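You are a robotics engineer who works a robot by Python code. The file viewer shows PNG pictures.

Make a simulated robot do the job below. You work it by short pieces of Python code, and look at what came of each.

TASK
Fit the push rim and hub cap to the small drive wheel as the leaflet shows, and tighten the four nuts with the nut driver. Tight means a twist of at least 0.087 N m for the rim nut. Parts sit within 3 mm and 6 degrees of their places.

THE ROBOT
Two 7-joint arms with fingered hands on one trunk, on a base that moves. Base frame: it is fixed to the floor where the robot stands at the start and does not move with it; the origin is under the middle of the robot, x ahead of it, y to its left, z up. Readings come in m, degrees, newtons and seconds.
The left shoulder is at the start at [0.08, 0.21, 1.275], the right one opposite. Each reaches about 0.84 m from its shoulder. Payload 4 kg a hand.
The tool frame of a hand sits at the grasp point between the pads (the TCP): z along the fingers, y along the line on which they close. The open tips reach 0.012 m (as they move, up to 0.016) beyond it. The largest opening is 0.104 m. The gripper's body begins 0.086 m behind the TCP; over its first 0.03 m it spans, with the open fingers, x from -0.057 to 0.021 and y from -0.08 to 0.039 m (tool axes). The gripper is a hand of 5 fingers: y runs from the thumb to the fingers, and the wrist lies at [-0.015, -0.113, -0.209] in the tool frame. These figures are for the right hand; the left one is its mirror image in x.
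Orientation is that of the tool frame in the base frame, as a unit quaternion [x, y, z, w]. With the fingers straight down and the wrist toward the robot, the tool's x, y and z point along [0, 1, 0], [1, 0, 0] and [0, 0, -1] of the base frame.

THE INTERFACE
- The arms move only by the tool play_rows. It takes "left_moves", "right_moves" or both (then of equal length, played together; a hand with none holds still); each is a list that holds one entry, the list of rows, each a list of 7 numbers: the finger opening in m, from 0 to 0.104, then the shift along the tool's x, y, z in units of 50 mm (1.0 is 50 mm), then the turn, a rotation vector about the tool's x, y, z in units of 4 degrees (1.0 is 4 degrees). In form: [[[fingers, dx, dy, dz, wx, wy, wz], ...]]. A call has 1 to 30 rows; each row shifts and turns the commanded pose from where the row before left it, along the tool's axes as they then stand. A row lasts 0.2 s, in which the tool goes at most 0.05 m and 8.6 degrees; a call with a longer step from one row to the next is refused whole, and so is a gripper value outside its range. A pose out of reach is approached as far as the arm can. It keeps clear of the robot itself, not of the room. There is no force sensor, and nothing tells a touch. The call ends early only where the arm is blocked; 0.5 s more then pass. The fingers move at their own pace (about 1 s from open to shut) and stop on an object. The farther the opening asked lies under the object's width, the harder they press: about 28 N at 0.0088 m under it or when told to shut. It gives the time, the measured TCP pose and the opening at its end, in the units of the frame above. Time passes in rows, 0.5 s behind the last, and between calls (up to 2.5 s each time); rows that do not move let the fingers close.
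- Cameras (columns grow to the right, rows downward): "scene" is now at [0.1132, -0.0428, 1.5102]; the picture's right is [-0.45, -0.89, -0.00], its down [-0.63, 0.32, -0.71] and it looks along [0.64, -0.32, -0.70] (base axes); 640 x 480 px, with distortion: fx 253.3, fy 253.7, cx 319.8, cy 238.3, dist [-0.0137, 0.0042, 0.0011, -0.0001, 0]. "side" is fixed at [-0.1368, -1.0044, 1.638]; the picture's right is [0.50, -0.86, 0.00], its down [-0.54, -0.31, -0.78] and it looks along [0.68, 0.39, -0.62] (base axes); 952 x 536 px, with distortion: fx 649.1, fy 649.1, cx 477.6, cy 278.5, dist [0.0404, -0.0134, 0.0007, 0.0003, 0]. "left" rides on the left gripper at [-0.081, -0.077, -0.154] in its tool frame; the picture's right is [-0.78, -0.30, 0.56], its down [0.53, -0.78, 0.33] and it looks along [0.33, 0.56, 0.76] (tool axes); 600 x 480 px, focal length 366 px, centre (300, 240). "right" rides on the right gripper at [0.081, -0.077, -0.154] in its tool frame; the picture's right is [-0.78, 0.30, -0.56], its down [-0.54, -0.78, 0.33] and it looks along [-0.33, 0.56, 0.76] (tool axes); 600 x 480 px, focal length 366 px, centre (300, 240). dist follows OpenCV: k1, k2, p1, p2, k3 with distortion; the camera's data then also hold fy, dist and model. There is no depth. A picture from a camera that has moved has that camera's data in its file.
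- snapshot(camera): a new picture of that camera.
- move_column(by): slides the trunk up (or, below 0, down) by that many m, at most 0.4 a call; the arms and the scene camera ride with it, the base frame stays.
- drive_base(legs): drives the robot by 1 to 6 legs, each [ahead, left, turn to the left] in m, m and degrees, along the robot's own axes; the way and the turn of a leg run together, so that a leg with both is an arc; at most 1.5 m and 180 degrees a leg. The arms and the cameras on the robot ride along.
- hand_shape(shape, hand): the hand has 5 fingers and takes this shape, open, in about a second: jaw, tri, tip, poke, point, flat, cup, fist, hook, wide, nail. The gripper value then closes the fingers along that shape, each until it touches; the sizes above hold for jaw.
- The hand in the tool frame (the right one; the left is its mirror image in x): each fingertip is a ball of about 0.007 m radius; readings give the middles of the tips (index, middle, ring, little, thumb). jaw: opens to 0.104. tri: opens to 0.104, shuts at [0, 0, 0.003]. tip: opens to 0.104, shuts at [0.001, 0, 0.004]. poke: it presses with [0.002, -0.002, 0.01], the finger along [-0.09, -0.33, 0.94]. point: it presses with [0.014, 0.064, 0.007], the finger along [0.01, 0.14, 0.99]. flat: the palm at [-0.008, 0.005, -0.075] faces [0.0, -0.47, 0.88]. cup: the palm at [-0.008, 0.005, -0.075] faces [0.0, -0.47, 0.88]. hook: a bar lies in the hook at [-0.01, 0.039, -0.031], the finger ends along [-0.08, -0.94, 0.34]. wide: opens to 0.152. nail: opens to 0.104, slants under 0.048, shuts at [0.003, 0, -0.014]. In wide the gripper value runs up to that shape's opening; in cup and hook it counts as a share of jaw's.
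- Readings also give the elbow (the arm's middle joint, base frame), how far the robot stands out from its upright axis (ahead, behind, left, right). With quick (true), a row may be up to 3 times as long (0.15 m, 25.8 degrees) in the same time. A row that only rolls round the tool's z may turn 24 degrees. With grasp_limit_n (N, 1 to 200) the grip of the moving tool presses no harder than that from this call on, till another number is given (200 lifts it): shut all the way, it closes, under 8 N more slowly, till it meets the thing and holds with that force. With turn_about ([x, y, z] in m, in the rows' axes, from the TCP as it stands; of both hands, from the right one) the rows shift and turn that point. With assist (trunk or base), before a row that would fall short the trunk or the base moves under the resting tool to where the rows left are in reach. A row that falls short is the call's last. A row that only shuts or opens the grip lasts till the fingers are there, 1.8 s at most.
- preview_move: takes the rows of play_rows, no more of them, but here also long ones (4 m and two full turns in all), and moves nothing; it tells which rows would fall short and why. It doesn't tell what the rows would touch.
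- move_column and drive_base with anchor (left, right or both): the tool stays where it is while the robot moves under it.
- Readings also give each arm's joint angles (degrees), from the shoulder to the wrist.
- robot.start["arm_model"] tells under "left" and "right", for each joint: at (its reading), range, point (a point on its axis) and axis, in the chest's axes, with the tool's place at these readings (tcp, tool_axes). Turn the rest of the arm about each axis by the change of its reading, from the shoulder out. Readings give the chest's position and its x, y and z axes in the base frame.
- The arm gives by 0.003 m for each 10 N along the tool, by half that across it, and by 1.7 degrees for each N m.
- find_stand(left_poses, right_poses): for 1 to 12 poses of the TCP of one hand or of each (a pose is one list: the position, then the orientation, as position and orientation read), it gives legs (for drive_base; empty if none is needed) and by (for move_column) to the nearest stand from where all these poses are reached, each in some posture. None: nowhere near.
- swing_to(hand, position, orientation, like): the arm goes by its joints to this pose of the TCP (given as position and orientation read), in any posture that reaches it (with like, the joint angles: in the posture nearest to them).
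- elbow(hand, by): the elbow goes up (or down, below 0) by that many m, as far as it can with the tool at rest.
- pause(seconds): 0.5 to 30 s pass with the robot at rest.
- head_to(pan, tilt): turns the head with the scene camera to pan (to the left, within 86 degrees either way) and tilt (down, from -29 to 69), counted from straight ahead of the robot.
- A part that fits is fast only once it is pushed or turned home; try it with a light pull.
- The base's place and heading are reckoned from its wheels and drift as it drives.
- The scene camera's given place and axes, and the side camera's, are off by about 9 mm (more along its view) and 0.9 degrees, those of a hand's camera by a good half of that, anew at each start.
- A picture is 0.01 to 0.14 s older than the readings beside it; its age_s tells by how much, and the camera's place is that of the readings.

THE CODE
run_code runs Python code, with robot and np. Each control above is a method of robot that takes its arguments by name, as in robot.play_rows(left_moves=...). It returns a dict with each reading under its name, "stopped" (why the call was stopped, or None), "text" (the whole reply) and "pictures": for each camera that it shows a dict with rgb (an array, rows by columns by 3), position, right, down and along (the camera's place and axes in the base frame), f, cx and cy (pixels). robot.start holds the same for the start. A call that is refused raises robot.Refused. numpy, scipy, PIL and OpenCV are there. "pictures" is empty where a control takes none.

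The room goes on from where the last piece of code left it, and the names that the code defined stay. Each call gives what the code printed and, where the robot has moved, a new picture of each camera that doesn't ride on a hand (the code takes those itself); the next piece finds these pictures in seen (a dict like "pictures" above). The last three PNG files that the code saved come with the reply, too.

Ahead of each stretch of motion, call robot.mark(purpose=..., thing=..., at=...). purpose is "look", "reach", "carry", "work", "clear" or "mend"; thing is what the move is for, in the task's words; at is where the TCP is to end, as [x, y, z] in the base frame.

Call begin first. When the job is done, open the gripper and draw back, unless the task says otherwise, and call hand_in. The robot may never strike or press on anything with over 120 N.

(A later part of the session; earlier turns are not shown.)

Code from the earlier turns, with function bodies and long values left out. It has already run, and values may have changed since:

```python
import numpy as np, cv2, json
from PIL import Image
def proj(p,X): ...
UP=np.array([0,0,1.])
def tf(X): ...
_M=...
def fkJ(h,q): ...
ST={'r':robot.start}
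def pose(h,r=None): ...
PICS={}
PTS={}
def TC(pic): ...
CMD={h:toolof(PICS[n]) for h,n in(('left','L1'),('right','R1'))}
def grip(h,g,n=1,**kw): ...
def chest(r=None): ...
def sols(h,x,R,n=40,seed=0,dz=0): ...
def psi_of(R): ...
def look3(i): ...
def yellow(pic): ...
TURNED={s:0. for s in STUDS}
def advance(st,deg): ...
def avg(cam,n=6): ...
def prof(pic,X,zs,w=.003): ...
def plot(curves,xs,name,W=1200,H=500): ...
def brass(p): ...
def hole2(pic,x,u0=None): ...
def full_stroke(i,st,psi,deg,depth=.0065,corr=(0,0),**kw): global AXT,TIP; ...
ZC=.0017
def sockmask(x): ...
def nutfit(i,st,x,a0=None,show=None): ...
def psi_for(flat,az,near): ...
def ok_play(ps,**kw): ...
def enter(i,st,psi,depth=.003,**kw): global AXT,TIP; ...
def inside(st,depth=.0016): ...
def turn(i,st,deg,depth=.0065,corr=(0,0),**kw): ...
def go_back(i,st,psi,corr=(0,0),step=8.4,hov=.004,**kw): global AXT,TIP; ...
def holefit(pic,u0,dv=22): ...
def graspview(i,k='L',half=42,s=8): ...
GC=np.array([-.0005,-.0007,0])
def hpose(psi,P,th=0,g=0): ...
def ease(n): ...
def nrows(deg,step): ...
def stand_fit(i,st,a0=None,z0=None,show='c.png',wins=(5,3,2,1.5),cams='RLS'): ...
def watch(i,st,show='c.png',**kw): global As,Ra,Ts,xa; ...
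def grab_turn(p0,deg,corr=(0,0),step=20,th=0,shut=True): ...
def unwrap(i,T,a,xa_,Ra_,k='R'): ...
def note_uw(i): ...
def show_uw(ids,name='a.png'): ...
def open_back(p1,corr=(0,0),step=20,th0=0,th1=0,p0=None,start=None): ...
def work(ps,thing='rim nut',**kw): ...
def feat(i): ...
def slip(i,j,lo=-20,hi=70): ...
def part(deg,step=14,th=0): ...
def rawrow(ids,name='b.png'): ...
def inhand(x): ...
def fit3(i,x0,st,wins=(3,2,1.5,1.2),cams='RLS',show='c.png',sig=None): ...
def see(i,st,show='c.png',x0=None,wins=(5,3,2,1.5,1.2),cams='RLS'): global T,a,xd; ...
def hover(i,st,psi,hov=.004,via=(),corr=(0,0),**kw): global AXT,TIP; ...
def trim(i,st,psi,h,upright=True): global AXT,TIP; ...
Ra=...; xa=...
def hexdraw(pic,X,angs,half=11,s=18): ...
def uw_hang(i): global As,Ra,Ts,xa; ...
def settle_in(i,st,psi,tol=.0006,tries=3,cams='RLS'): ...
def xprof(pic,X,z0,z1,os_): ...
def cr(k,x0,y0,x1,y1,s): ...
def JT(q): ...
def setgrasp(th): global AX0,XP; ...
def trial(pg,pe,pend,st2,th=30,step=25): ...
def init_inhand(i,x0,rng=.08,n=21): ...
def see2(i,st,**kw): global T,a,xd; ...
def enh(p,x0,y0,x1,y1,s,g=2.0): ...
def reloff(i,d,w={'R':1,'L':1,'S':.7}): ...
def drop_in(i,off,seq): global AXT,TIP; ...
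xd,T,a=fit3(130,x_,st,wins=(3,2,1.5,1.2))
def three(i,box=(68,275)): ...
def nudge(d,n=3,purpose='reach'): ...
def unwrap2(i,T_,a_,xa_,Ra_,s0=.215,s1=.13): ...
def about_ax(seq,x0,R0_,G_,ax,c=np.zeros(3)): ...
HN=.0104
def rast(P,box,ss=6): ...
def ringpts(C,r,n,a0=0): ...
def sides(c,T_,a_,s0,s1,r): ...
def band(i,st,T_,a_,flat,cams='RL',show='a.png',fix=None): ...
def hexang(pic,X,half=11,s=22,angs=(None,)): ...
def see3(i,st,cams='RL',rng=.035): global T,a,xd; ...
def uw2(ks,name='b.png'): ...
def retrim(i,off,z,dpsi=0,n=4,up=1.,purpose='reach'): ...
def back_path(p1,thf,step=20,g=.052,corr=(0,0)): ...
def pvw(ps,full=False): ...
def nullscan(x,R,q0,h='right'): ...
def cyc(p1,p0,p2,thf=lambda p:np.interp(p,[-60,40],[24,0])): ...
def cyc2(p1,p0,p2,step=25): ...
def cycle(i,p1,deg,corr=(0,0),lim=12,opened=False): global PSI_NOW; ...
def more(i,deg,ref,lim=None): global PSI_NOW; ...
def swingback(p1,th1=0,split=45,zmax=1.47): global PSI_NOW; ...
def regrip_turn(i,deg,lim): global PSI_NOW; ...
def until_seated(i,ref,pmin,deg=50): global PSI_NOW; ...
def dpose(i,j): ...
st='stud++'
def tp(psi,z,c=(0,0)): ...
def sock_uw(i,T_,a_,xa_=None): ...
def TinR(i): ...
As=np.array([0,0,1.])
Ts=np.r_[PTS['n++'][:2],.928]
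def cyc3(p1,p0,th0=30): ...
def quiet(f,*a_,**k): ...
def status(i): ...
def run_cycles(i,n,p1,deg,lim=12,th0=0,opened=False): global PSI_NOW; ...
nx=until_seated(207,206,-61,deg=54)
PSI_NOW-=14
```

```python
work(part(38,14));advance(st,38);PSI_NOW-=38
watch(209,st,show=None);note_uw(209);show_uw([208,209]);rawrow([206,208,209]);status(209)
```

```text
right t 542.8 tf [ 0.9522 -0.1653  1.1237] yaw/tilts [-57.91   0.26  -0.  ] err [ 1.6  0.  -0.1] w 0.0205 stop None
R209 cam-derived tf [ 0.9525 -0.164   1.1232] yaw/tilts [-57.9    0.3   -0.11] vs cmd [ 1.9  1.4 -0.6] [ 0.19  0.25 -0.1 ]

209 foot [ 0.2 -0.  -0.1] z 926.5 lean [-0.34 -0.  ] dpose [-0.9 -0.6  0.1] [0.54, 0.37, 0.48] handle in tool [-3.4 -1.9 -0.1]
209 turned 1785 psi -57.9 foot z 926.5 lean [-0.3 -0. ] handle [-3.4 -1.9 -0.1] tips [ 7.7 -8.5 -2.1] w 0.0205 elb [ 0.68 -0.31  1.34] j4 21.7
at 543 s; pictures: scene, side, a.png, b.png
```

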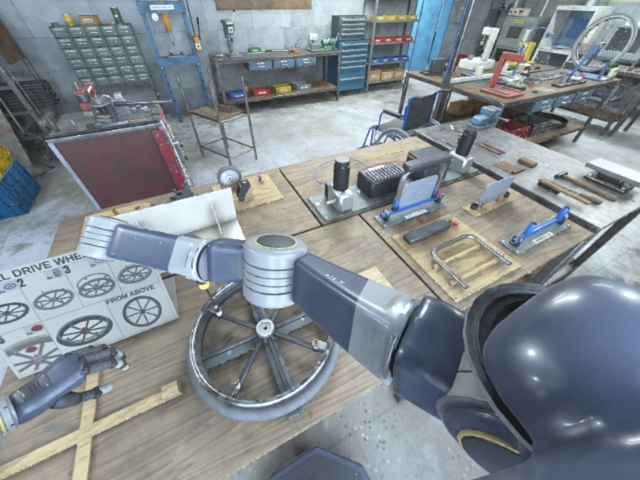

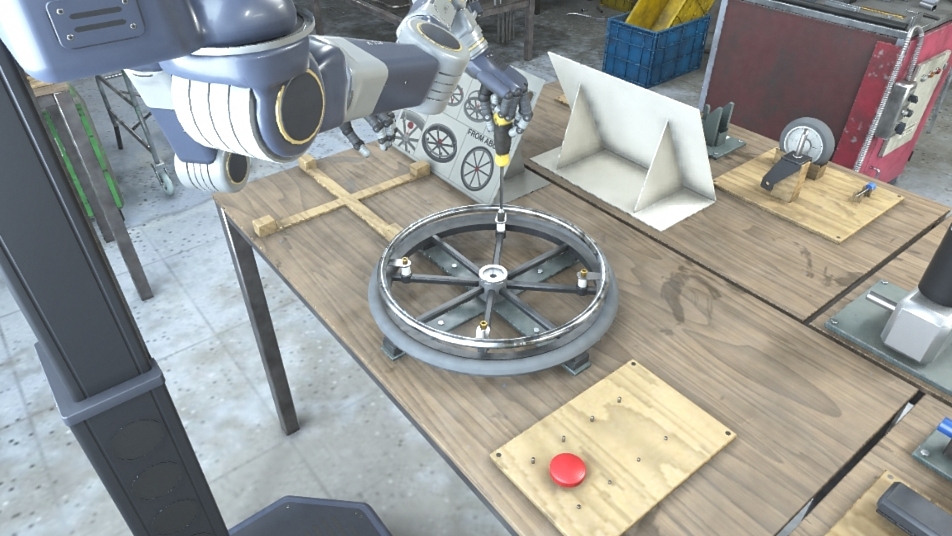

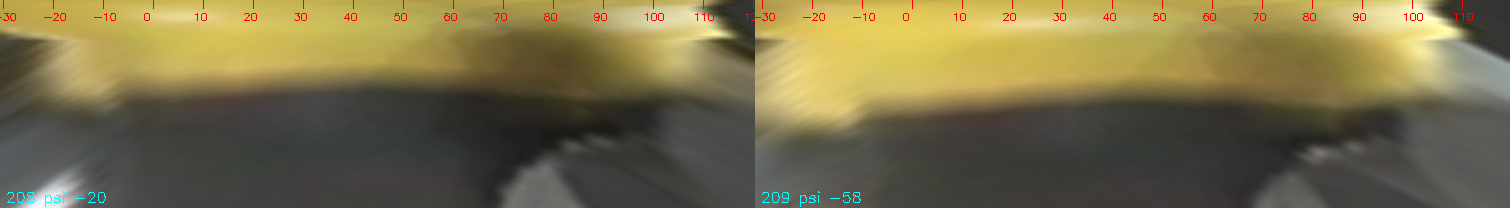

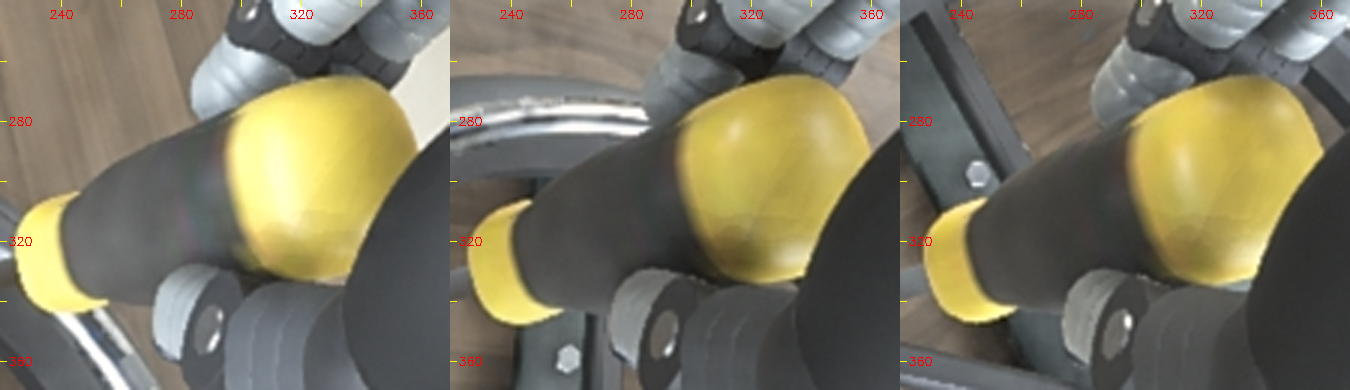

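```python
swingback(98,split=-100)
regrip_turn(210,50,20)
```

```text
right t 546.7 tf [ 0.9481 -0.1637  1.1231] yaw/tilts [97.98  0.03 -0.11] err [-0.2  0.4 -0.1] w 0.0512 stop None
R210 cam-derived tf [ 0.9477 -0.1652  1.1231] yaw/tilts [97.97  0.09 -0.16] vs cmd [-0.6 -1.1 -0.1] [-0.06 -0.17 -0.03]

210 foot [-0.1  0.1  0.3] z 926.5 lean [0.11 0.03] dpose [ 0.2  0.  -0.1] [0.62, 0.35, 0.47] handle in tool [-1.2  0.5 -0.5]
right t 548.8 tf [ 0.9476 -0.1631  1.1247] yaw/tilts [48.24 -0.27 -0.18] err [-1.1  0.7  1.2] w 0.0209 stop None
R211 cam-derived tf [ 0.948  -0.1645  1.1244] yaw/tilts [48.19 -0.31 -0.13] vs cmd [-0.8 -0.7  0.9] [ 0.15 -0.3   0.19]

211 foot [ 0.2 -0.4  0.4] z 926.9 lean [ 0.05 -0.7 ] dpose [-1.  -0.1 -0.9] [0.49, 0.4, 0.48] handle in tool [-3.4 -0.8 -0.4]
1832.1174672525106 [  9.  71. -73.  61.  66. -57.  -0.] [ 0.69 -0.49  1.3 ] 0.0209 [ 9.7 -6.6 -6.9]
at 549 s; pictures: scene, side, a.png, b.png
```

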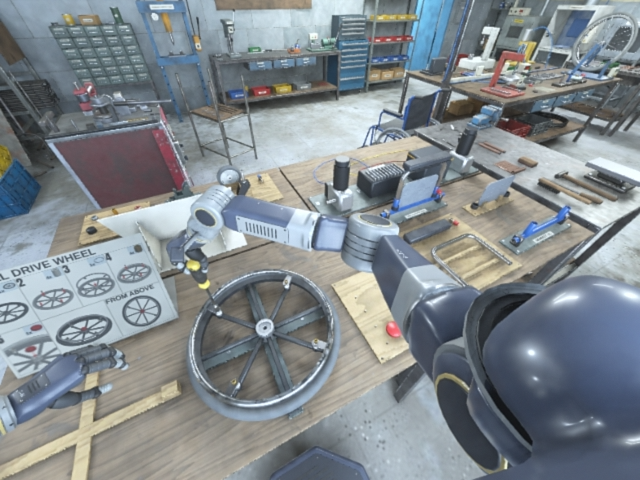

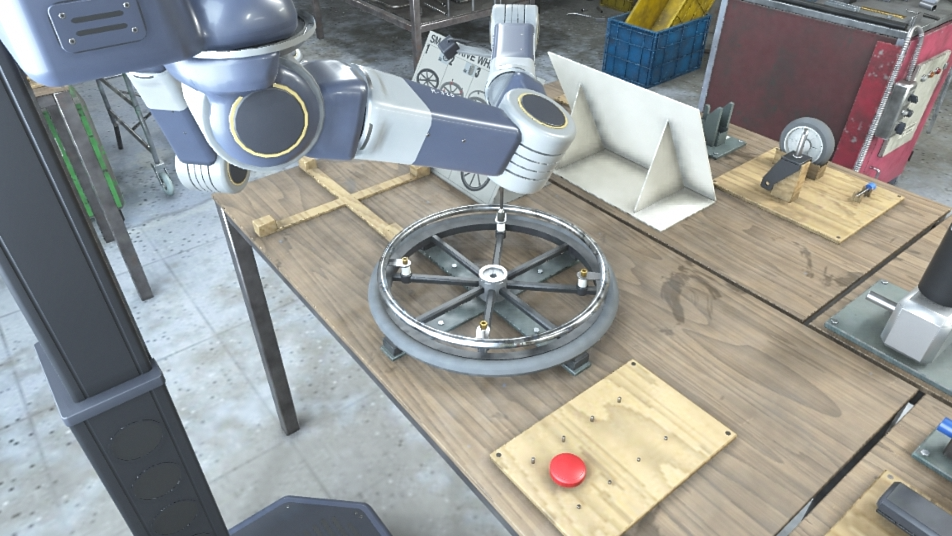

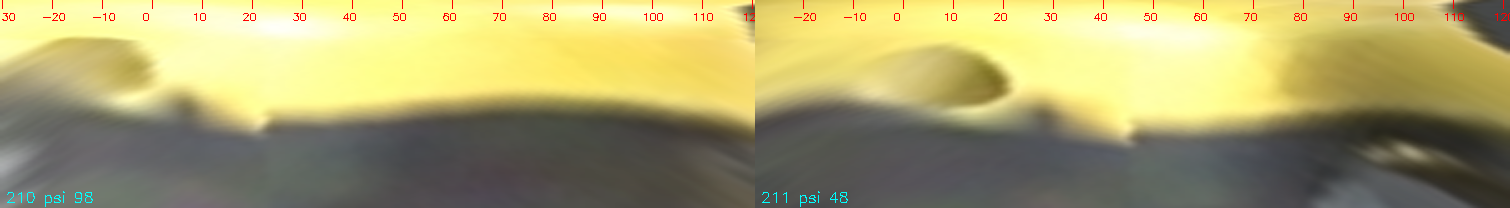

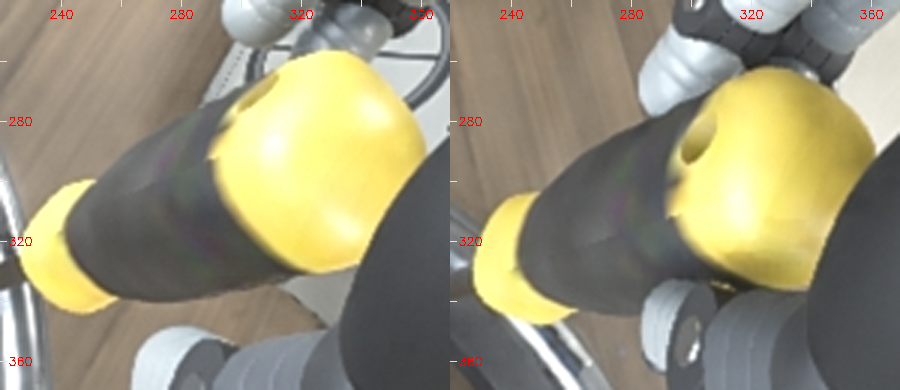

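```python
CMD['right']=(CMD['right'][0],CMD['right'][1])
robot.mark(purpose='work',thing='nut driver',at=CMD['right'][0].tolist())
grip('right',.055)
watch(212,st,show=None);note_uw(212);show_uw([210,211,212]);dpose(211,212);status(212)
```

```text
right t 550.5 tf [ 0.949  -0.1654  1.1237] yaw/tilts [47.73 -0.11  0.02] err [ 0.3 -1.7  0.2] w 0.0546 stop None
R212 cam-derived tf [ 0.9487 -0.1639  1.125 ] yaw/tilts [47.81 -0.25  0.01] vs cmd [-0.1 -0.1  1.5] [ 0.19 -0.16 -0.19]

212 foot [ 0.2 -0.1 -0.2] z 926.7 lean [-0.08 -0.15] dpose [-0.6 -1.4 -1.9] [0.58, 0.36, 0.47] handle in tool [-0.4  0.3 -0.7]
meta [0.72 0.6  0.61] [-0.008  0.148 -0.378]
read [ 1.41 -2.35 -1.  ] [-0.069  0.247 -0.51 ]
joints [ 0.   0.   0.   0.  -0.3 -0.2  0.6]
twist [-1.    0.   -0.32  0.91  0.08 -0.   -0.79] push [0.01 4.8  3.28 1.68 0.15 1.15 0.09]
212 turned 1832 psi 47.8 foot z 926.7 lean [-0.1 -0.2] handle [-0.4  0.3 -0.7] tips [ 9.3 -8.1 -0.8] w 0.0546 elb [ 0.69 -0.49  1.3 ] j4 60.8
at 551 s; pictures: scene, side, a.png
```

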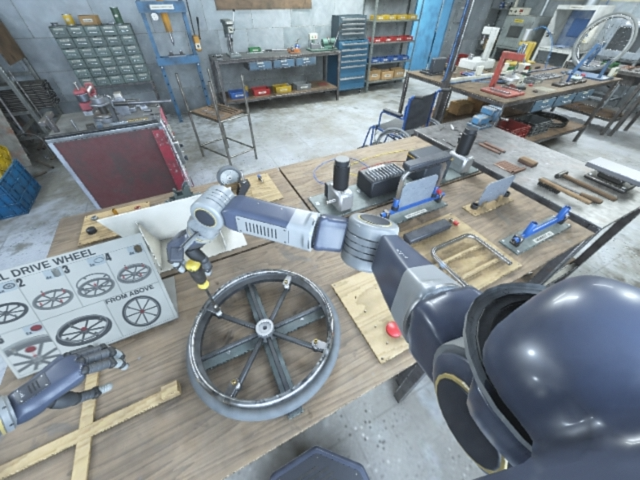

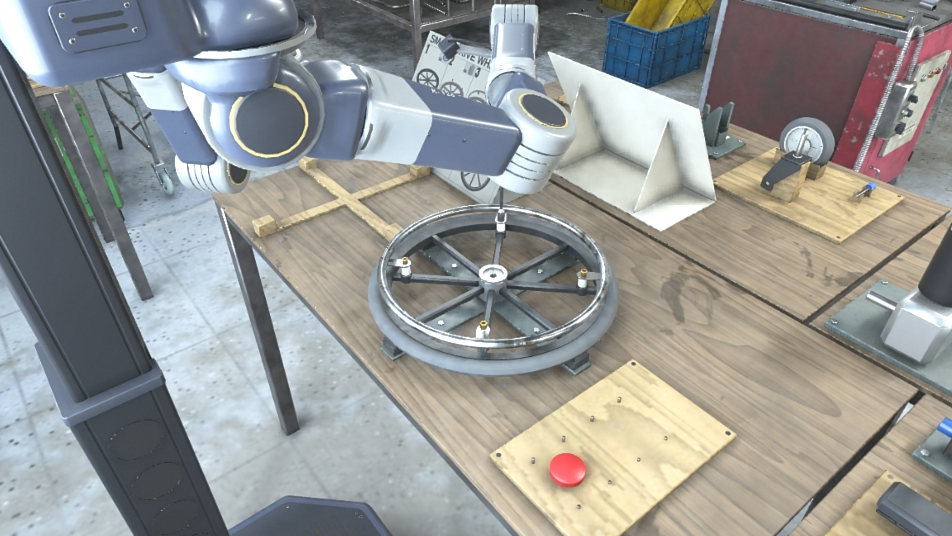

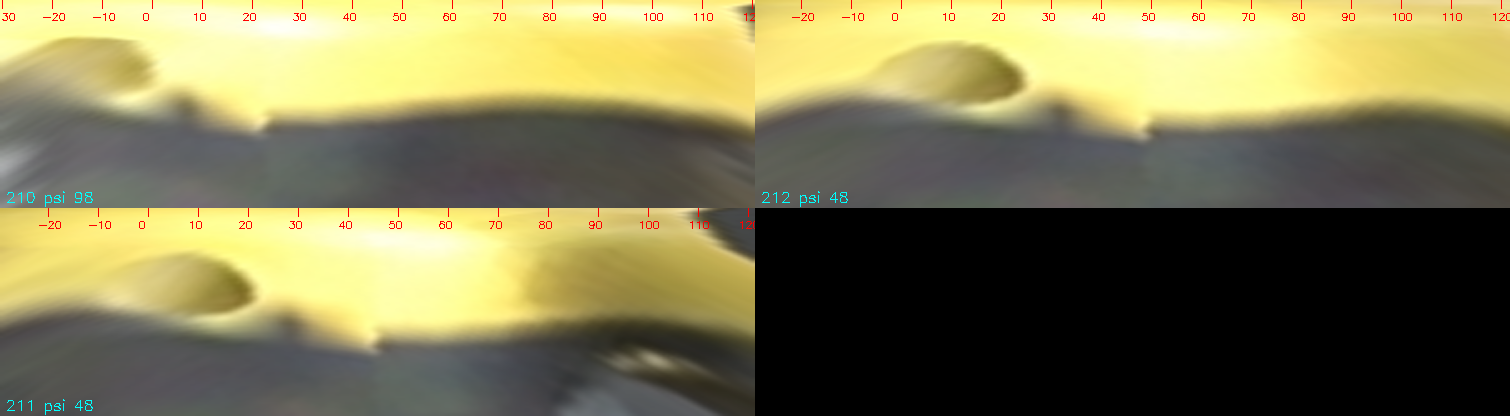

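```python
N=PTS['n--']
ims=[]
for k in ['L212','S212']:
    c=TC(k);u=proj(c,N)[0];v=tf(c['position']-N);print(k,u,np.round(v,2),np.degrees(np.arctan2(v[1],v[0])),np.linalg.norm(v)/c['f']*1e3)
    im=c['rgb'][int(u[1])-20:int(u[1])+20,int(u[0])-20:int(u[0])+20];ims.append(cv2.resize(im,(480,480),interpolation=cv2.INTER_CUBIC))
Image.fromarray(np.hstack(ims)).save('a.png');Image.fromarray(PICS['L212']['rgb']).save('b.png')
Image.fromarray(sock_uw(212,Ts,As)).save('c.png')
```

```text
L212 [528.4349  58.7675] [-0.06  0.53  0.21] 96.4865168439944 1.5718237094598766
S212 [483.3537 322.5796] [-0.49 -0.6   0.7 ] -129.35331368404752 1.604119250655762
at 551 s; pictures: a.png, b.png, c.png
```

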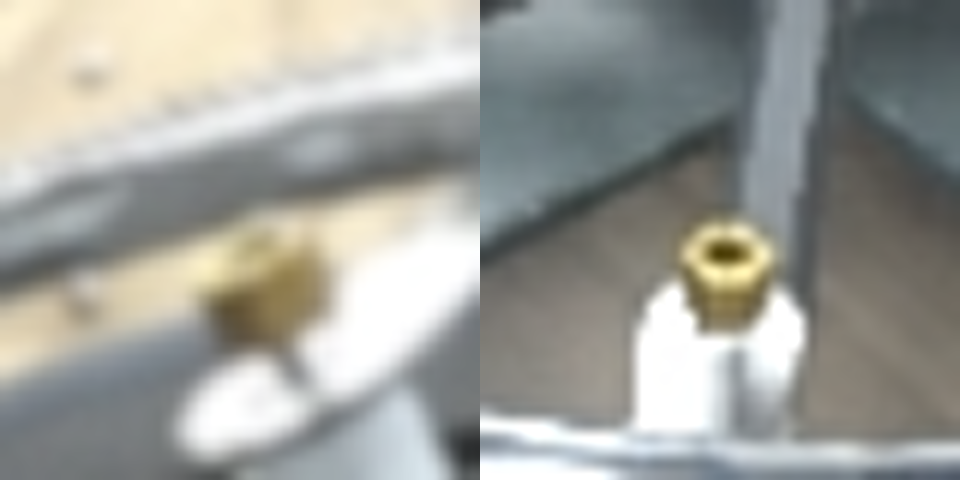

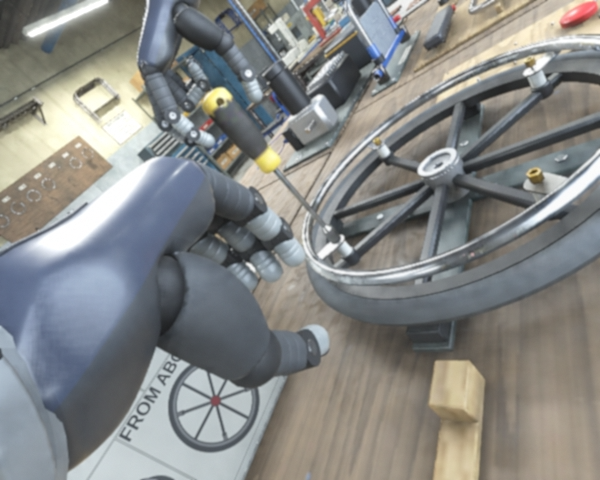

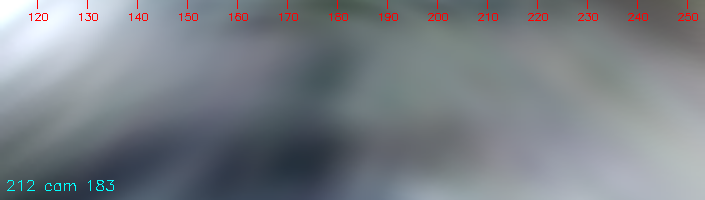

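```python
for i in range(150,196):
    if f'R{i}' in PICS:
        rd=PICS[f'R{i}']['read'];x_,R_=pose('right',rd);print(i,np.round(tf(x_),2),round(psi_of(R_)),np.round(tf(np.array(rd['right_elbow'])),2),np.round(rd['right_joint angles']))
print(tf(TC('S212')['position']))
```

```text
150 [ 0.72 -0.16  1.14] 88 [ 0.56 -0.5   1.15] [ 19.  33. -68. 117.  31. -82. -30.]
151 [ 0.72 -0.16  1.14] 84 [ 0.56 -0.49  1.15] [ 17.  33. -68. 118.  27. -82. -25.]
152 [ 0.72 -0.16  1.13] 85 [ 0.56 -0.49  1.15] [ 17.  32. -68. 117.  26. -82. -26.]
153 [ 0.72 -0.16  1.12] -140 [ 0.56 -0.17  1.42] [ -57.   91.  115.   52. -109. -114.  140.]
154 [ 0.72 -0.16  1.12] -140 [ 0.56 -0.17  1.42] [ -57.   91.  115.   52. -109. -114.  140.]
155 [ 0.72 -0.16  1.12] -140 [ 0.71 -0.36  1.37] [ -16.   82.  -92.   53.  104. -116. -147.]
156 [ 0.72 -0.16  1.13] -80 [ 0.7  -0.34  1.45] [ -22.   95. -113.   71.   97. -106.  170.]
157 [ 0.72 -0.16  1.12] -142 [ 0.71 -0.37  1.38] [ -16.   85.  -98.   53.  111. -112. -146.]
158 [ 0.72 -0.16  1.12] -80 [ 0.7  -0.33  1.46] [ -23.   98. -117.   72.  101. -104.  170.]
159 [ 0.72 -0.16  1.13] 68 [ 0.67 -0.58  1.34] [ 26.  77. -96. 108.  65. -52.  19.]
160 [ 0.72 -0.16  1.12] -155 [ 0.71 -0.38  1.37] [ -13.   83.  -94.   52.  111. -111. -136.]
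161 [ 0.72 -0.16  1.12] -80 [ 0.71 -0.35  1.4 ] [ -20.   88. -102.   72.   86. -114.  171.]
162 [ 0.72 -0.16  1.12] 68 [ 0.62 -0.54  1.21] [ 24.  50. -75. 108.  51. -76.   3.]
163 [ 0.72 -0.17  1.12] -170 [ 0.71 -0.41  1.35] [  -8.   79.  -86.   56.  109. -108. -122.]
164 [ 0.72 -0.16  1.13] 20 [ 0.68 -0.5   1.27] [ 12.  63. -89. 113.  29. -92.  74.]
165 [ 0.72 -0.16  1.13] -45 [ 0.71 -0.38  1.36] [ -13.   81.  -95.   88.   60. -116.  144.]
166 [ 0.72 -0.16  1.12] -170 [ 0.72 -0.41  1.38] [  -8.   85.  -98.   56.  121. -103. -125.]
167 [ 0.72 -0.16  1.12] 110 [ 0.69 -0.55  1.39] [  20.   87. -101.   90.  115.  -52.  -51.]
168 [ 0.72 -0.16  1.12] 60 [ 0.69 -0.54  1.45] [  19.   98. -112.  110.   60.  -37.   49.]
169 [ 0.72 -0.16  1.12] 10 [ 0.71 -0.47  1.41] [   4.   89. -106.  111.   46.  -84.  105.]
170 [ 0.72 -0.16  1.12] -40 [ 0.71 -0.38  1.41] [ -14.   90. -105.   91.   68. -106.  144.]
171 [ 0.72 -0.16  1.13] 170 [ 0.72 -0.45  1.37] [  -1.   84.  -96.   62.  123.  -93. -108.]
172 [ 0.72 -0.16  1.12] 120 [ 0.7  -0.53  1.39] [  17.   86. -100.   85.  119.  -60.  -63.]
173 [ 0.72 -0.16  1.12] 70 [ 0.68 -0.53  1.49] [  17.  106. -119.  107.   78.  -23.   30.]
174 [ 0.72 -0.16  1.12] 20 [ 0.71 -0.48  1.43] [   6.   94. -109.  112.   47.  -73.   98.]
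175 [ 0.72 -0.16  1.13] -29 [ 0.72 -0.4   1.41] [ -10.   90. -104.   97.   62. -103.  137.]
176 [ 0.72 -0.16  1.13] -54 [ 0.71 -0.36  1.44] [ -18.   96. -111.   84.   82. -103.  155.]
177 [ 0.72 -0.16  1.13] -55 [ 0.7  -0.35  1.44] [ -18.   96. -111.   83.   83. -104.  155.]
178 [ 0.72 -0.16  1.12] 97 [ 0.66 -0.58  1.34] [  28.   77. -105.  117.   42.  -44.   -1.]
179 [ 0.72 -0.16  1.16] 83 [ 0.68 -0.56  1.33] [ 21.  74. -95. 121.  36. -66.  14.]
180 [ 0.95 -0.16  1.15] 79 [ 0.7  -0.52  1.35] [ 15.  78. -90.  74.  66. -43. -24.]
181 [ 0.94 -0.17  1.14] 72 [ 0.7  -0.52  1.34] [ 14.  77. -90.  75.  56. -44. -11.]
182 [ 0.95 -0.16  1.13] 72 [ 0.7  -0.52  1.34] [ 14.  77. -90.  75.  55. -44. -11.]
183 [ 0.95 -0.16  1.13] -19 [ 0.66 -0.25  1.35] [-40.  81. -78.   2.  31. -87.  57.]
184 [ 0.95 -0.16  1.12] -19 [ 0.66 -0.26  1.35] [-40.  81. -78.   2.  31. -87.  57.]
185 [ 0.95 -0.17  1.13] 97 [ 0.71 -0.42  1.33] [ -5.  77. -58.  24.  91. -79. -76.]
186 [ 0.95 -0.16  1.12] -59 [ 0.68 -0.31  1.34] [-28.  79. -66.  21.  28. -98. 104.]
187 [ 0.95 -0.16  1.13] 97 [ 0.71 -0.42  1.33] [ -6.  77. -57.  23.  90. -79. -76.]
188 [ 0.95 -0.17  1.13] -59 [ 0.69 -0.31  1.34] [-28.  79. -68.  22.  30. -98. 105.]
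189 [ 0.95 -0.16  1.13] 98 [ 0.71 -0.42  1.33] [ -6.  78. -58.  21.  92. -80. -78.]
190 [ 0.95 -0.16  1.12] -60 [ 0.68 -0.3   1.34] [-29.  79. -65.  19.  27. -98. 105.]
191 [ 0.95 -0.16  1.12] 98 [ 0.71 -0.41  1.33] [ -7.  77. -57.  21.  91. -80. -78.]
192 [ 0.95 -0.16  1.12] -60 [ 0.68 -0.3   1.33] [-29.  78. -61.  21.  23. -98. 105.]
193 [ 0.95 -0.16  1.13] 98 [ 0.7  -0.41  1.33] [ -7.  77. -54.  20.  88. -80. -78.]
194 [ 0.95 -0.16  1.12] -60 [ 0.68 -0.3   1.34] [-30.  80. -64.  18.  27. -97. 104.]
195 [ 0.95 -0.16  1.12] 98 [ 0.71 -0.41  1.33] [ -7.  77. -56.  21.  90. -80. -78.]
[ 0.2287 -0.9898  1.6369]
at 551 s; pictures: none, as the robot has not moved
```

```python
c,Rc=chest();print('chest',tf(c),_M['right']['rg'].T)
q=np.array(ST['r']['right_joint angles']);o=fkJ('right',q);print([np.round(tf(c+Rc@p),3) for p in o[3]])
N=PTS['n--'];Sp=TC('S212')['position']
def segd(P,Q,A,B):
    t=np.linspace(0,1,40)[:,None];U=P+(Q-P)*t;V=A+(B-A)*np.linspace(0,1,200)[:,None];return np.linalg.norm(U[:,None]-V[None],axis=2).min()
for th in (30,0):
  for psi in (-60,-39,21,81,141,201,230):
    x,R,_=hpose(psi,np.r_[N[:2],.94+.195],th)
    for q_,el,m in sols('right',x,R,14)[:3]:
        P=[c+Rc@p for p in fkJ('right',q_)[3]]
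        print(th,psi,np.round(q_),np.round(el,2),'marg %.0f'%m,'S clear %.2f'%min(segd(P[1],P[3],N,Sp),segd(P[3],P[5],N,Sp)))
```

```text
chest [ 0.3418 -0.2175  1.4025] [[-107.  -66. -147.    2. -164. -115. -172.]
 [ 107.  124.  147.  147.  164.  115.  172.]]
[array([ 0.42 , -0.425,  1.473]), array([ 0.419, -0.426,  1.403]), array([ 0.504, -0.439,  1.374]), array([ 0.695, -0.49 ,  1.301]), array([ 0.745, -0.407,  1.317]), array([ 0.882, -0.256,  1.333]), array([ 0.91 , -0.225,  1.277])]
30 -60 [ -75.   90.  107.   95.   42.   67. -132.] [ 0.48 -0.13  1.41] marg 32 S clear 0.29
30 -60 [ -78.   70.   88.   95. -115.  -83.   35.] [ 0.46 -0.15  1.3 ] marg 29 S clear 0.29
30 -60 [   9.  106. -124.   95.  -82.  101.  -54.] [ 0.7  -0.49  1.5 ] marg 14 S clear 0.28
30 -39 [ -83.   94.  110.  105.   43.   48. -146.] [ 0.44 -0.13  1.43] marg 24 S clear 0.29
30 -39 [ -88.   72.   94.  105. -111.  -67.   19.] [ 0.41 -0.14  1.31] marg 19 S clear 0.29
30 -39 [  10.  106. -122.  105.  -95.   99.  -61.] [ 0.7  -0.49  1.5 ] marg 16 S clear 0.28
30 21 [  38.   90. -116.  134.   29.  -92.   75.] [ 0.64 -0.63  1.41] marg 13 S clear 0.20
30 21 [-14.  -1. -12. 134. -27. -94. -17.] [ 0.4  -0.44  1.1 ] marg 13 S clear 0.20
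30 21 [ 68. -31. -82. 134. -38. -77. -42.] [ 0.34 -0.29  1.15] marg 13 S clear 0.28
30 81 [  88.   72. -106.  130. -111.   44.  132.] [ 0.41 -0.71  1.31] marg 17 S clear 0.04
30 81 [-84. -35.  87. 131.  60. -78. -66.] [ 0.38 -0.6   1.16] marg 16 S clear 0.09
30 81 [ -84.  -35.   87.  131. -120.   78.  114.] [ 0.38 -0.59  1.16] marg 16 S clear 0.09
30 141 [ 70.  77. -96. 100. -58.  77.  53.] [ 0.5  -0.71  1.34] marg 37 S clear 0.05
30 141 [  70.   68.  -89.  100.  114.  -85. -123.] [ 0.49 -0.69  1.29] marg 30 S clear 0.02
30 141 [-22. 107. 124. 100.  80. 101. -40.] [ 0.68 -0.3   1.5 ] marg 14 S clear 0.25
30 201 [  36.   98. -117.   77.  -42.   99.   -0.] [ 0.65 -0.61  1.45] marg 16 S clear 0.22
30 201 [-30. 102. 124.  77.  50. 104. -66.] [ 0.66 -0.27  1.48] marg 11 S clear 0.29
30 230 [-40.  98. 119.  74.  42. 100. -84.] [ 0.63 -0.22  1.45] marg 15 S clear 0.29
30 230 [ -42.   95.  114.   74. -134. -103.   93.] [ 0.63 -0.21  1.44] marg 12 S clear 0.29
30 230 [  23.  102. -124.   74.  -48.  104.  -21.] [ 0.68 -0.55  1.47] marg 11 S clear 0.26
0 -60 [ -83.  102.  112.  119.   62.   34. -135.] [ 0.44 -0.13  1.47] marg 22 S clear 0.29
0 -60 [ -87.   90.  105.  119. -105.  -45.   38.] [ 0.42 -0.13  1.41] marg 20 S clear 0.29
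0 -60 [  25.  105. -114.  119. -106.   95.  -26.] [ 0.67 -0.57  1.49] marg 19 S clear 0.26
0 -39 [  35.   98. -111.  127.   57.  -94.  135.] [ 0.65 -0.61  1.45] marg 20 S clear 0.23
0 -39 [  34.  102. -113.  127. -121.   91.  -43.] [ 0.65 -0.6   1.47] marg 20 S clear 0.24
0 -39 [-86.  96. 109. 127. -79. -34.  -5.] [ 0.42 -0.13  1.44] marg 20 S clear 0.29
0 21 [ 77.  61. -96. 132.  45. -73.  32.] [ 0.46 -0.69  1.26] marg 15 S clear 0.02
0 21 [  71.   89. -108.  132. -133.   52. -125.] [ 0.5  -0.72  1.41] marg 15 S clear 0.09
0 21 [ -60.   88.  107.  132.  -40.  -84. -100.] [ 0.55 -0.16  1.4 ] marg 15 S clear 0.23
0 81 [ 71.  66. -86. 110.  94. -75. -46.] [ 0.49 -0.69  1.28] marg 36 S clear 0.01
0 81 [ 72.  72. -91. 110. -81.  69. 133.] [ 0.49 -0.7   1.31] marg 35 S clear 0.03
0 81 [ -35.  103.  113.  110.  -78.  -98. -155.] [ 0.65 -0.24  1.48] marg 17 S clear 0.25
0 141 [  47.   91. -103.   89.  -52.   85.   74.] [ 0.61 -0.66  1.41] marg 30 S clear 0.17
0 141 [  48.   85.  -97.   89.  122.  -90. -102.] [ 0.6  -0.66  1.38] marg 25 S clear 0.15
0 141 [-34. 105. 119.  89.  68.  99.  -6.] [ 0.65 -0.25  1.49] marg 16 S clear 0.29
0 201 [-52.  99. 112.  86.  51.  94. -47.] [ 0.59 -0.18  1.45] marg 21 S clear 0.29
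0 201 [ -53.   95.  108.   86. -125.  -97.  131.] [ 0.58 -0.18  1.43] marg 18 S clear 0.29
0 201 [  26.  102. -116.   86.  -55.   97.   30.] [ 0.67 -0.57  1.47] marg 18 S clear 0.25
0 230 [-65.  92. 104.  92.  53.  86. -71.] [ 0.53 -0.15  1.42] marg 29 S clear 0.29
0 230 [ -66.   87.   99.   92. -122.  -90.  106.] [ 0.52 -0.14  1.39] marg 25 S clear 0.29
0 230 [  20.  105. -118.   92.  -66.   98.   13.] [ 0.68 -0.54  1.49] marg 17 S clear 0.27
at 551 s; pictures: none, as the robot has not moved
```

```python
Np=np.r_[N[:2],.928]
def HP(psi,th,z=0,P=None,g=0): return hpose(psi,(Np if P is None else P)+UP*(.196+z),th,g)
CMD['right']=(xa,Ra)
for pe in (81,21,141):
    ps=[HP(55,30,0,Ts),HP(55,30,.045,Ts)]+[HP(55+(pe-55)*k,30,.045,Ts+(Np-Ts)*k) for k in(.25,.5,.75,1)]+[HP(pe,30,.01)]+[HP(p,30) for p in np.linspace(pe,-50,7)]+[HP(p,30*max(0,1-(p+50)/80)) for p in np.linspace(-30,190,9)]+[HP(p,0) for p in np.linspace(150,-50,6)]
    print(pe,len(ps),pvw(ps,True)[:700])
```

```text
81 29 every row is in reach
21 29 every row is in reach
141 29 every row is in reach
at 551 s; pictures: scene, side
```

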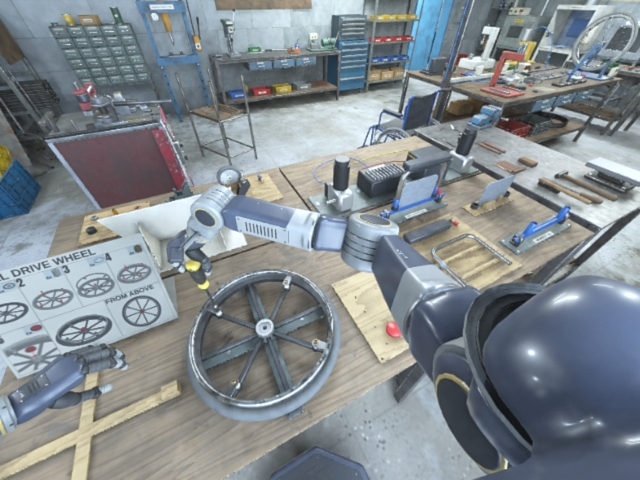

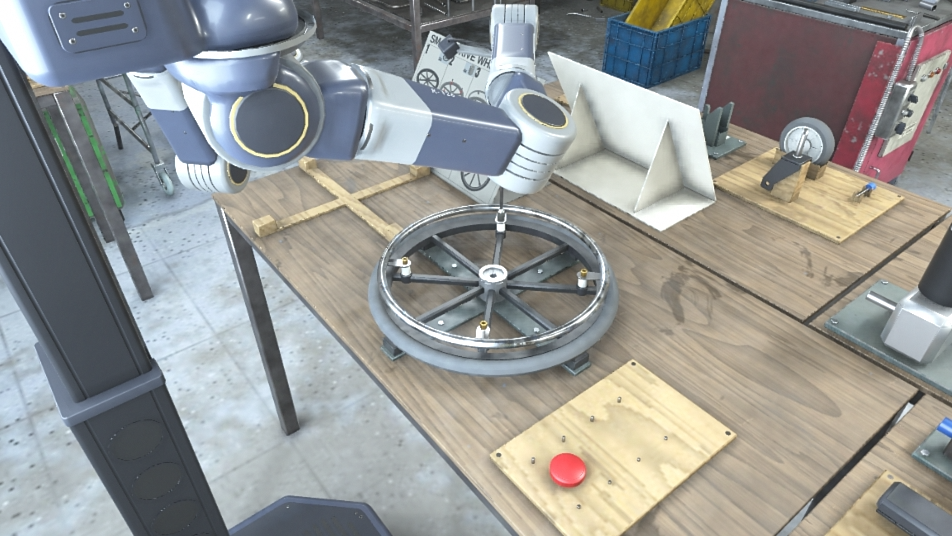

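```python
TURNED[st]-=23;PTS['n++'][2]=.9339
SG=.195;CMD['right']=(xa,Ra);PSI_NOW=47.8
Pg=Ts+As*SG;x0=xa+Ra@GC
ps=[hpose(47.8+7.2*k,x0+(Pg-x0)*k,30*k,.054) for k in ease(4)]
robot.mark(purpose='reach',thing='nut driver',at=ps[-1][0].tolist());ok_play(ps,quick=True);PSI_NOW=55
watch(213,st);note_uw(213);show_uw([212,213]);status(213)
```

```text
right t 551.8 tf [ 0.948  -0.1618  1.1221] yaw/tilts [ 52.6   10.08 -28.25] err [0.3 2.  0.6] w 0.0537 stop None
R213 cam-derived tf [ 0.9474 -0.1615  1.1222] yaw/tilts [ 52.56  10.01 -28.38] vs cmd [-0.3  2.4  0.7] [ 0.08 -0.02  0.12]

213 foot [ 0.3 -0.2 -0.3] z 926.4 lean [-0.35  0.06] dpose [-0.4 -1.2  0.3] [0.57, 0.39, 0.48] handle in tool [-1.  -1.2  1.9]
213 turned 1809 psi 55.1 foot z 926.4 lean [-0.3  0.1] handle [-1.  -1.2  1.9] tips [ 9.3 -7.5  0.3] w 0.0537 elb [ 0.7  -0.49  1.32] j4 73.2
at 552 s; pictures: scene, side, c.png, a.png
```

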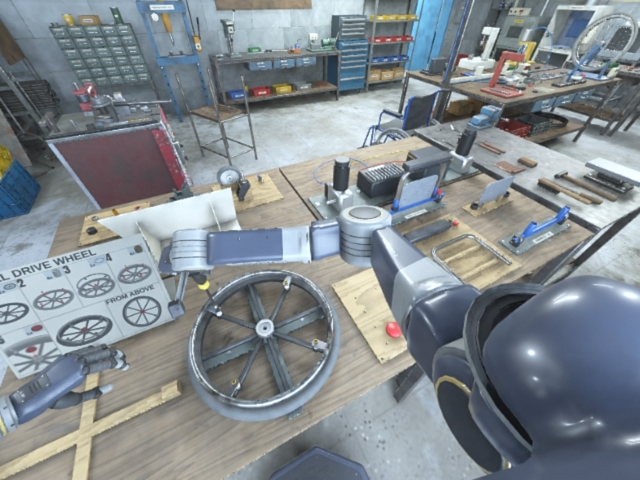

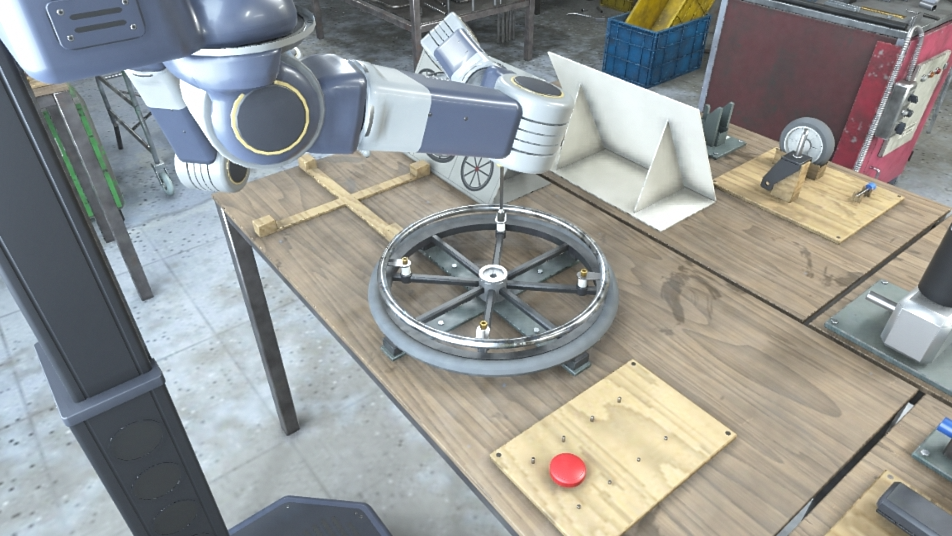

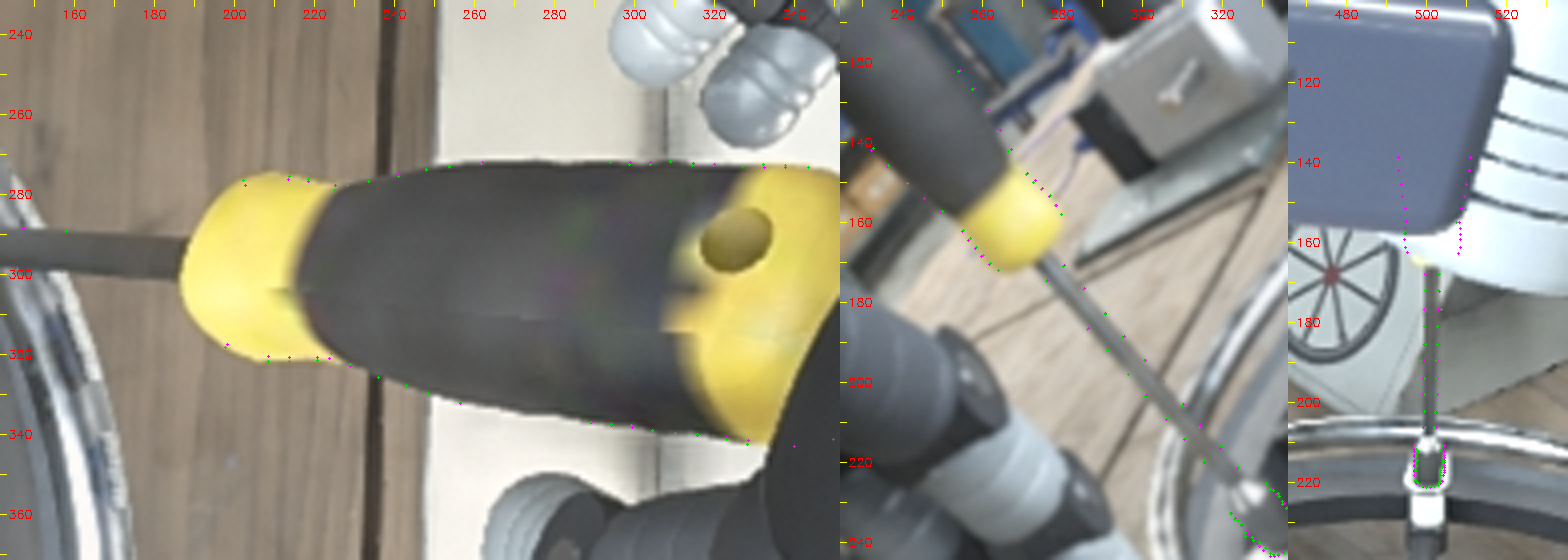

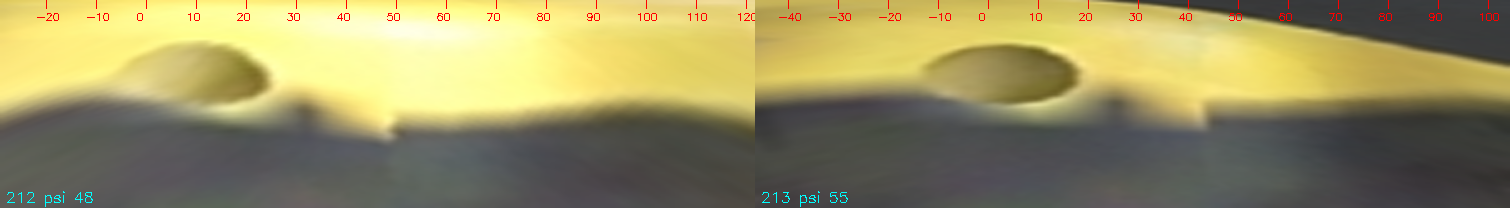

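```python
CMD['right']=(xa,Ra);Pg=Ts+As*SG
ps=[hpose(55,Pg,30,.04),hpose(55,Pg,30,0)]+[hpose(55,Pg+UP*z,30,0) for z in(.005,.014,.028,.042)]
robot.mark(purpose='carry',thing='nut driver',at=ps[-1][0].tolist());ok_play(ps,grasp_limit_n=24)
setgrasp(30);xd=np.array([-.001,-.0006,0,-.02,0]);see3(214,st,'RLS',.035)
uw2([214]);Image.fromarray(np.hstack([cv2.resize(sock_uw(214,TinR(214),a),(900,450)),hexang('R214',PTS['n++'])])).save('a.png')
```

```text
right t 554.6 tf [ 0.9485 -0.1624  1.1636] yaw/tilts [ 52.41  10.13 -28.4 ] err [1.6 0.9 0.3] w 0.0226 stop None
R214 cam-derived tf [ 0.9483 -0.1629  1.1631] yaw/tilts [ 52.53  10.3  -28.48] vs cmd [ 1.3  0.4 -0.2] [-0.22  0.07  0.1 ]

init 91.8 [-0.7 -0.4]
214 grasp [-3.  -1.8  0.2] tilt [0.04 0.  ] dpose [-0.  -1.6 -1. ] tip-nut [ 0.91 -3.68 32.99] lean [0.02 0.2 ] [0.35, 0.43, 0.39]
psi 55.1 [  7.  77. -84.  75.  40. -62.  10.] 0.0226 [ 9.8 -8.6  0. ]
at 555 s; pictures: scene, side, c.png, b.png, a.png
```

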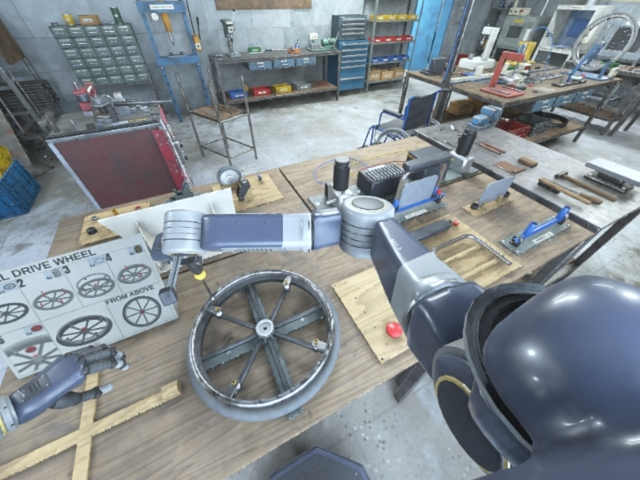

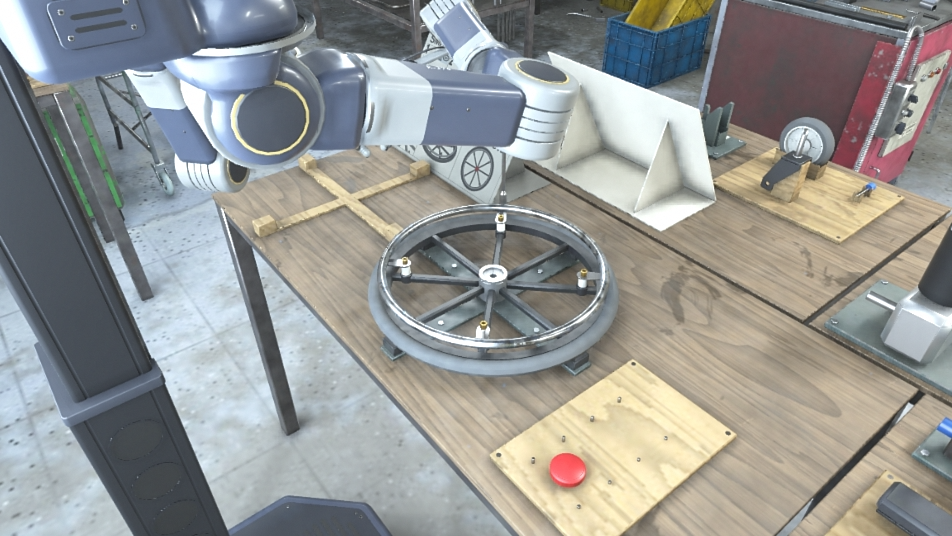

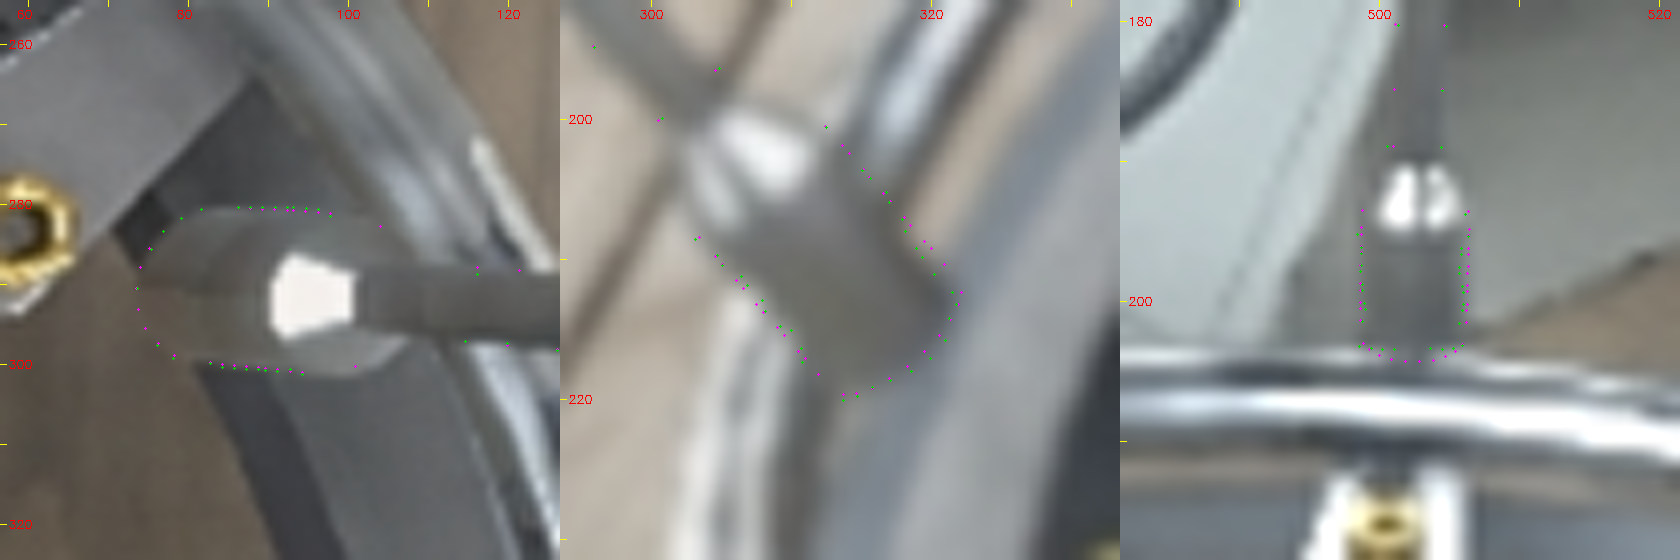

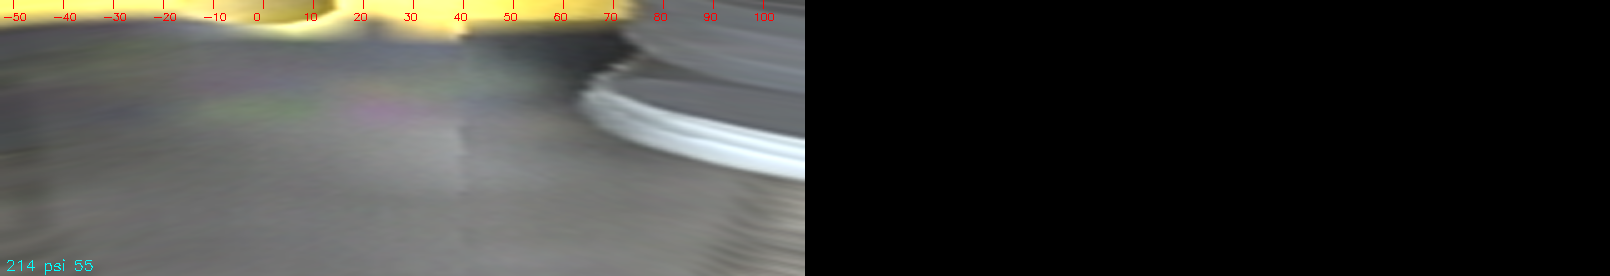

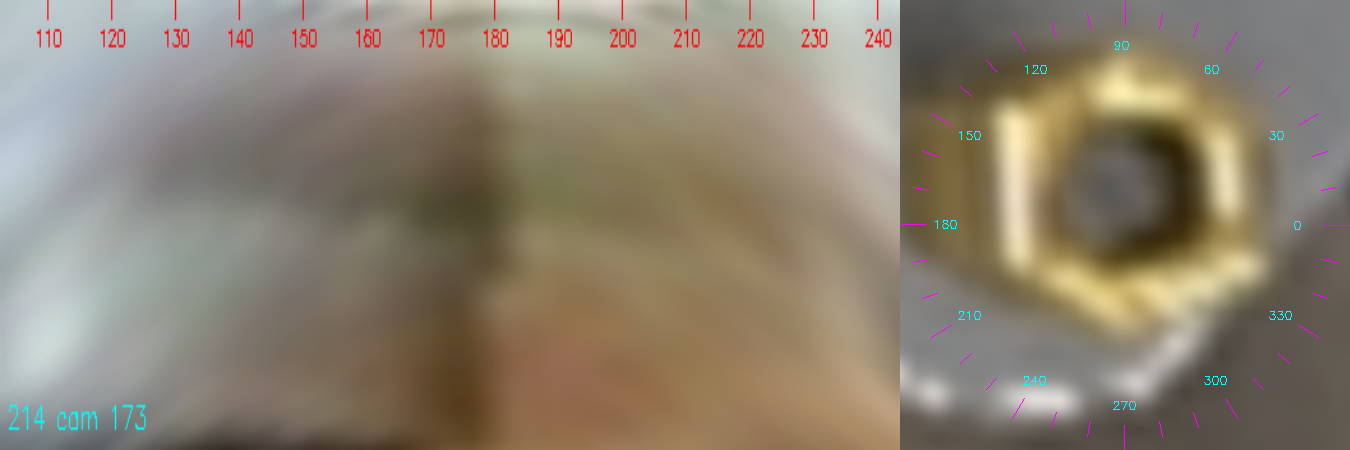

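```python
st='stud--'
ps=hover(214,st,51.2,hov=.010,via=[((.84,-.272,.975),53)],v=.04,w=8.4)
print(len(ps),pvw(ps))
robot.mark(purpose='carry',thing='nut driver',at=ps[-1][0].tolist());ok_play(ps)
see3(215,st,'RL',.035)
Image.fromarray(np.hstack([cv2.resize(sock_uw(215,TinR(215),a),(900,450)),hexang('R215',PTS['n--']+[0,0,ZC])])).save('a.png');Image.fromarray(PICS['R215']['rgb']).save('b.png');print(ZC,HN,np.round(tf(np.array(ST['r']['right_elbow'])),2))
```

```text
10 every row is in reach
right t 557.8 tf [ 0.7161 -0.3866  1.1486] yaw/tilts [ 48.58  10.23 -28.23] err [-1.2  2.5  2.9] w 0.0219 stop None
R215 cam-derived tf [ 0.7162 -0.3872  1.1481] yaw/tilts [ 48.65  10.36 -28.07] vs cmd [-1.2  1.9  2.4] [ 0.05  0.45 -0.05]
n++ [-0.2 -0.1] hub [-0.5  0.1] bolt1 [-2.6  1.5] 
R215 loc [ 0.4 -0.   0.2] [ 0.   -0.01 -0.01] cost 4.7 3
init 86.1 [-0.8  0. ]
215 grasp [-1.9 -1.2  0.6] tilt [-0.86 -0.39] dpose [ 0.2 -0.  -0.1] tip-nut [-0.96 -0.09 13.9 ] lean [-0.03  0.97] [0.4, 0.52]
psi 51.1 [  70.   71. -108.  140.   25.  -68.   17.] 0.0219 [ 9.8 -8.4  0. ]
0.0017 0.0104 [ 0.49 -0.7   1.31]
at 558 s; pictures: scene, side, c.png, a.png, b.png
```

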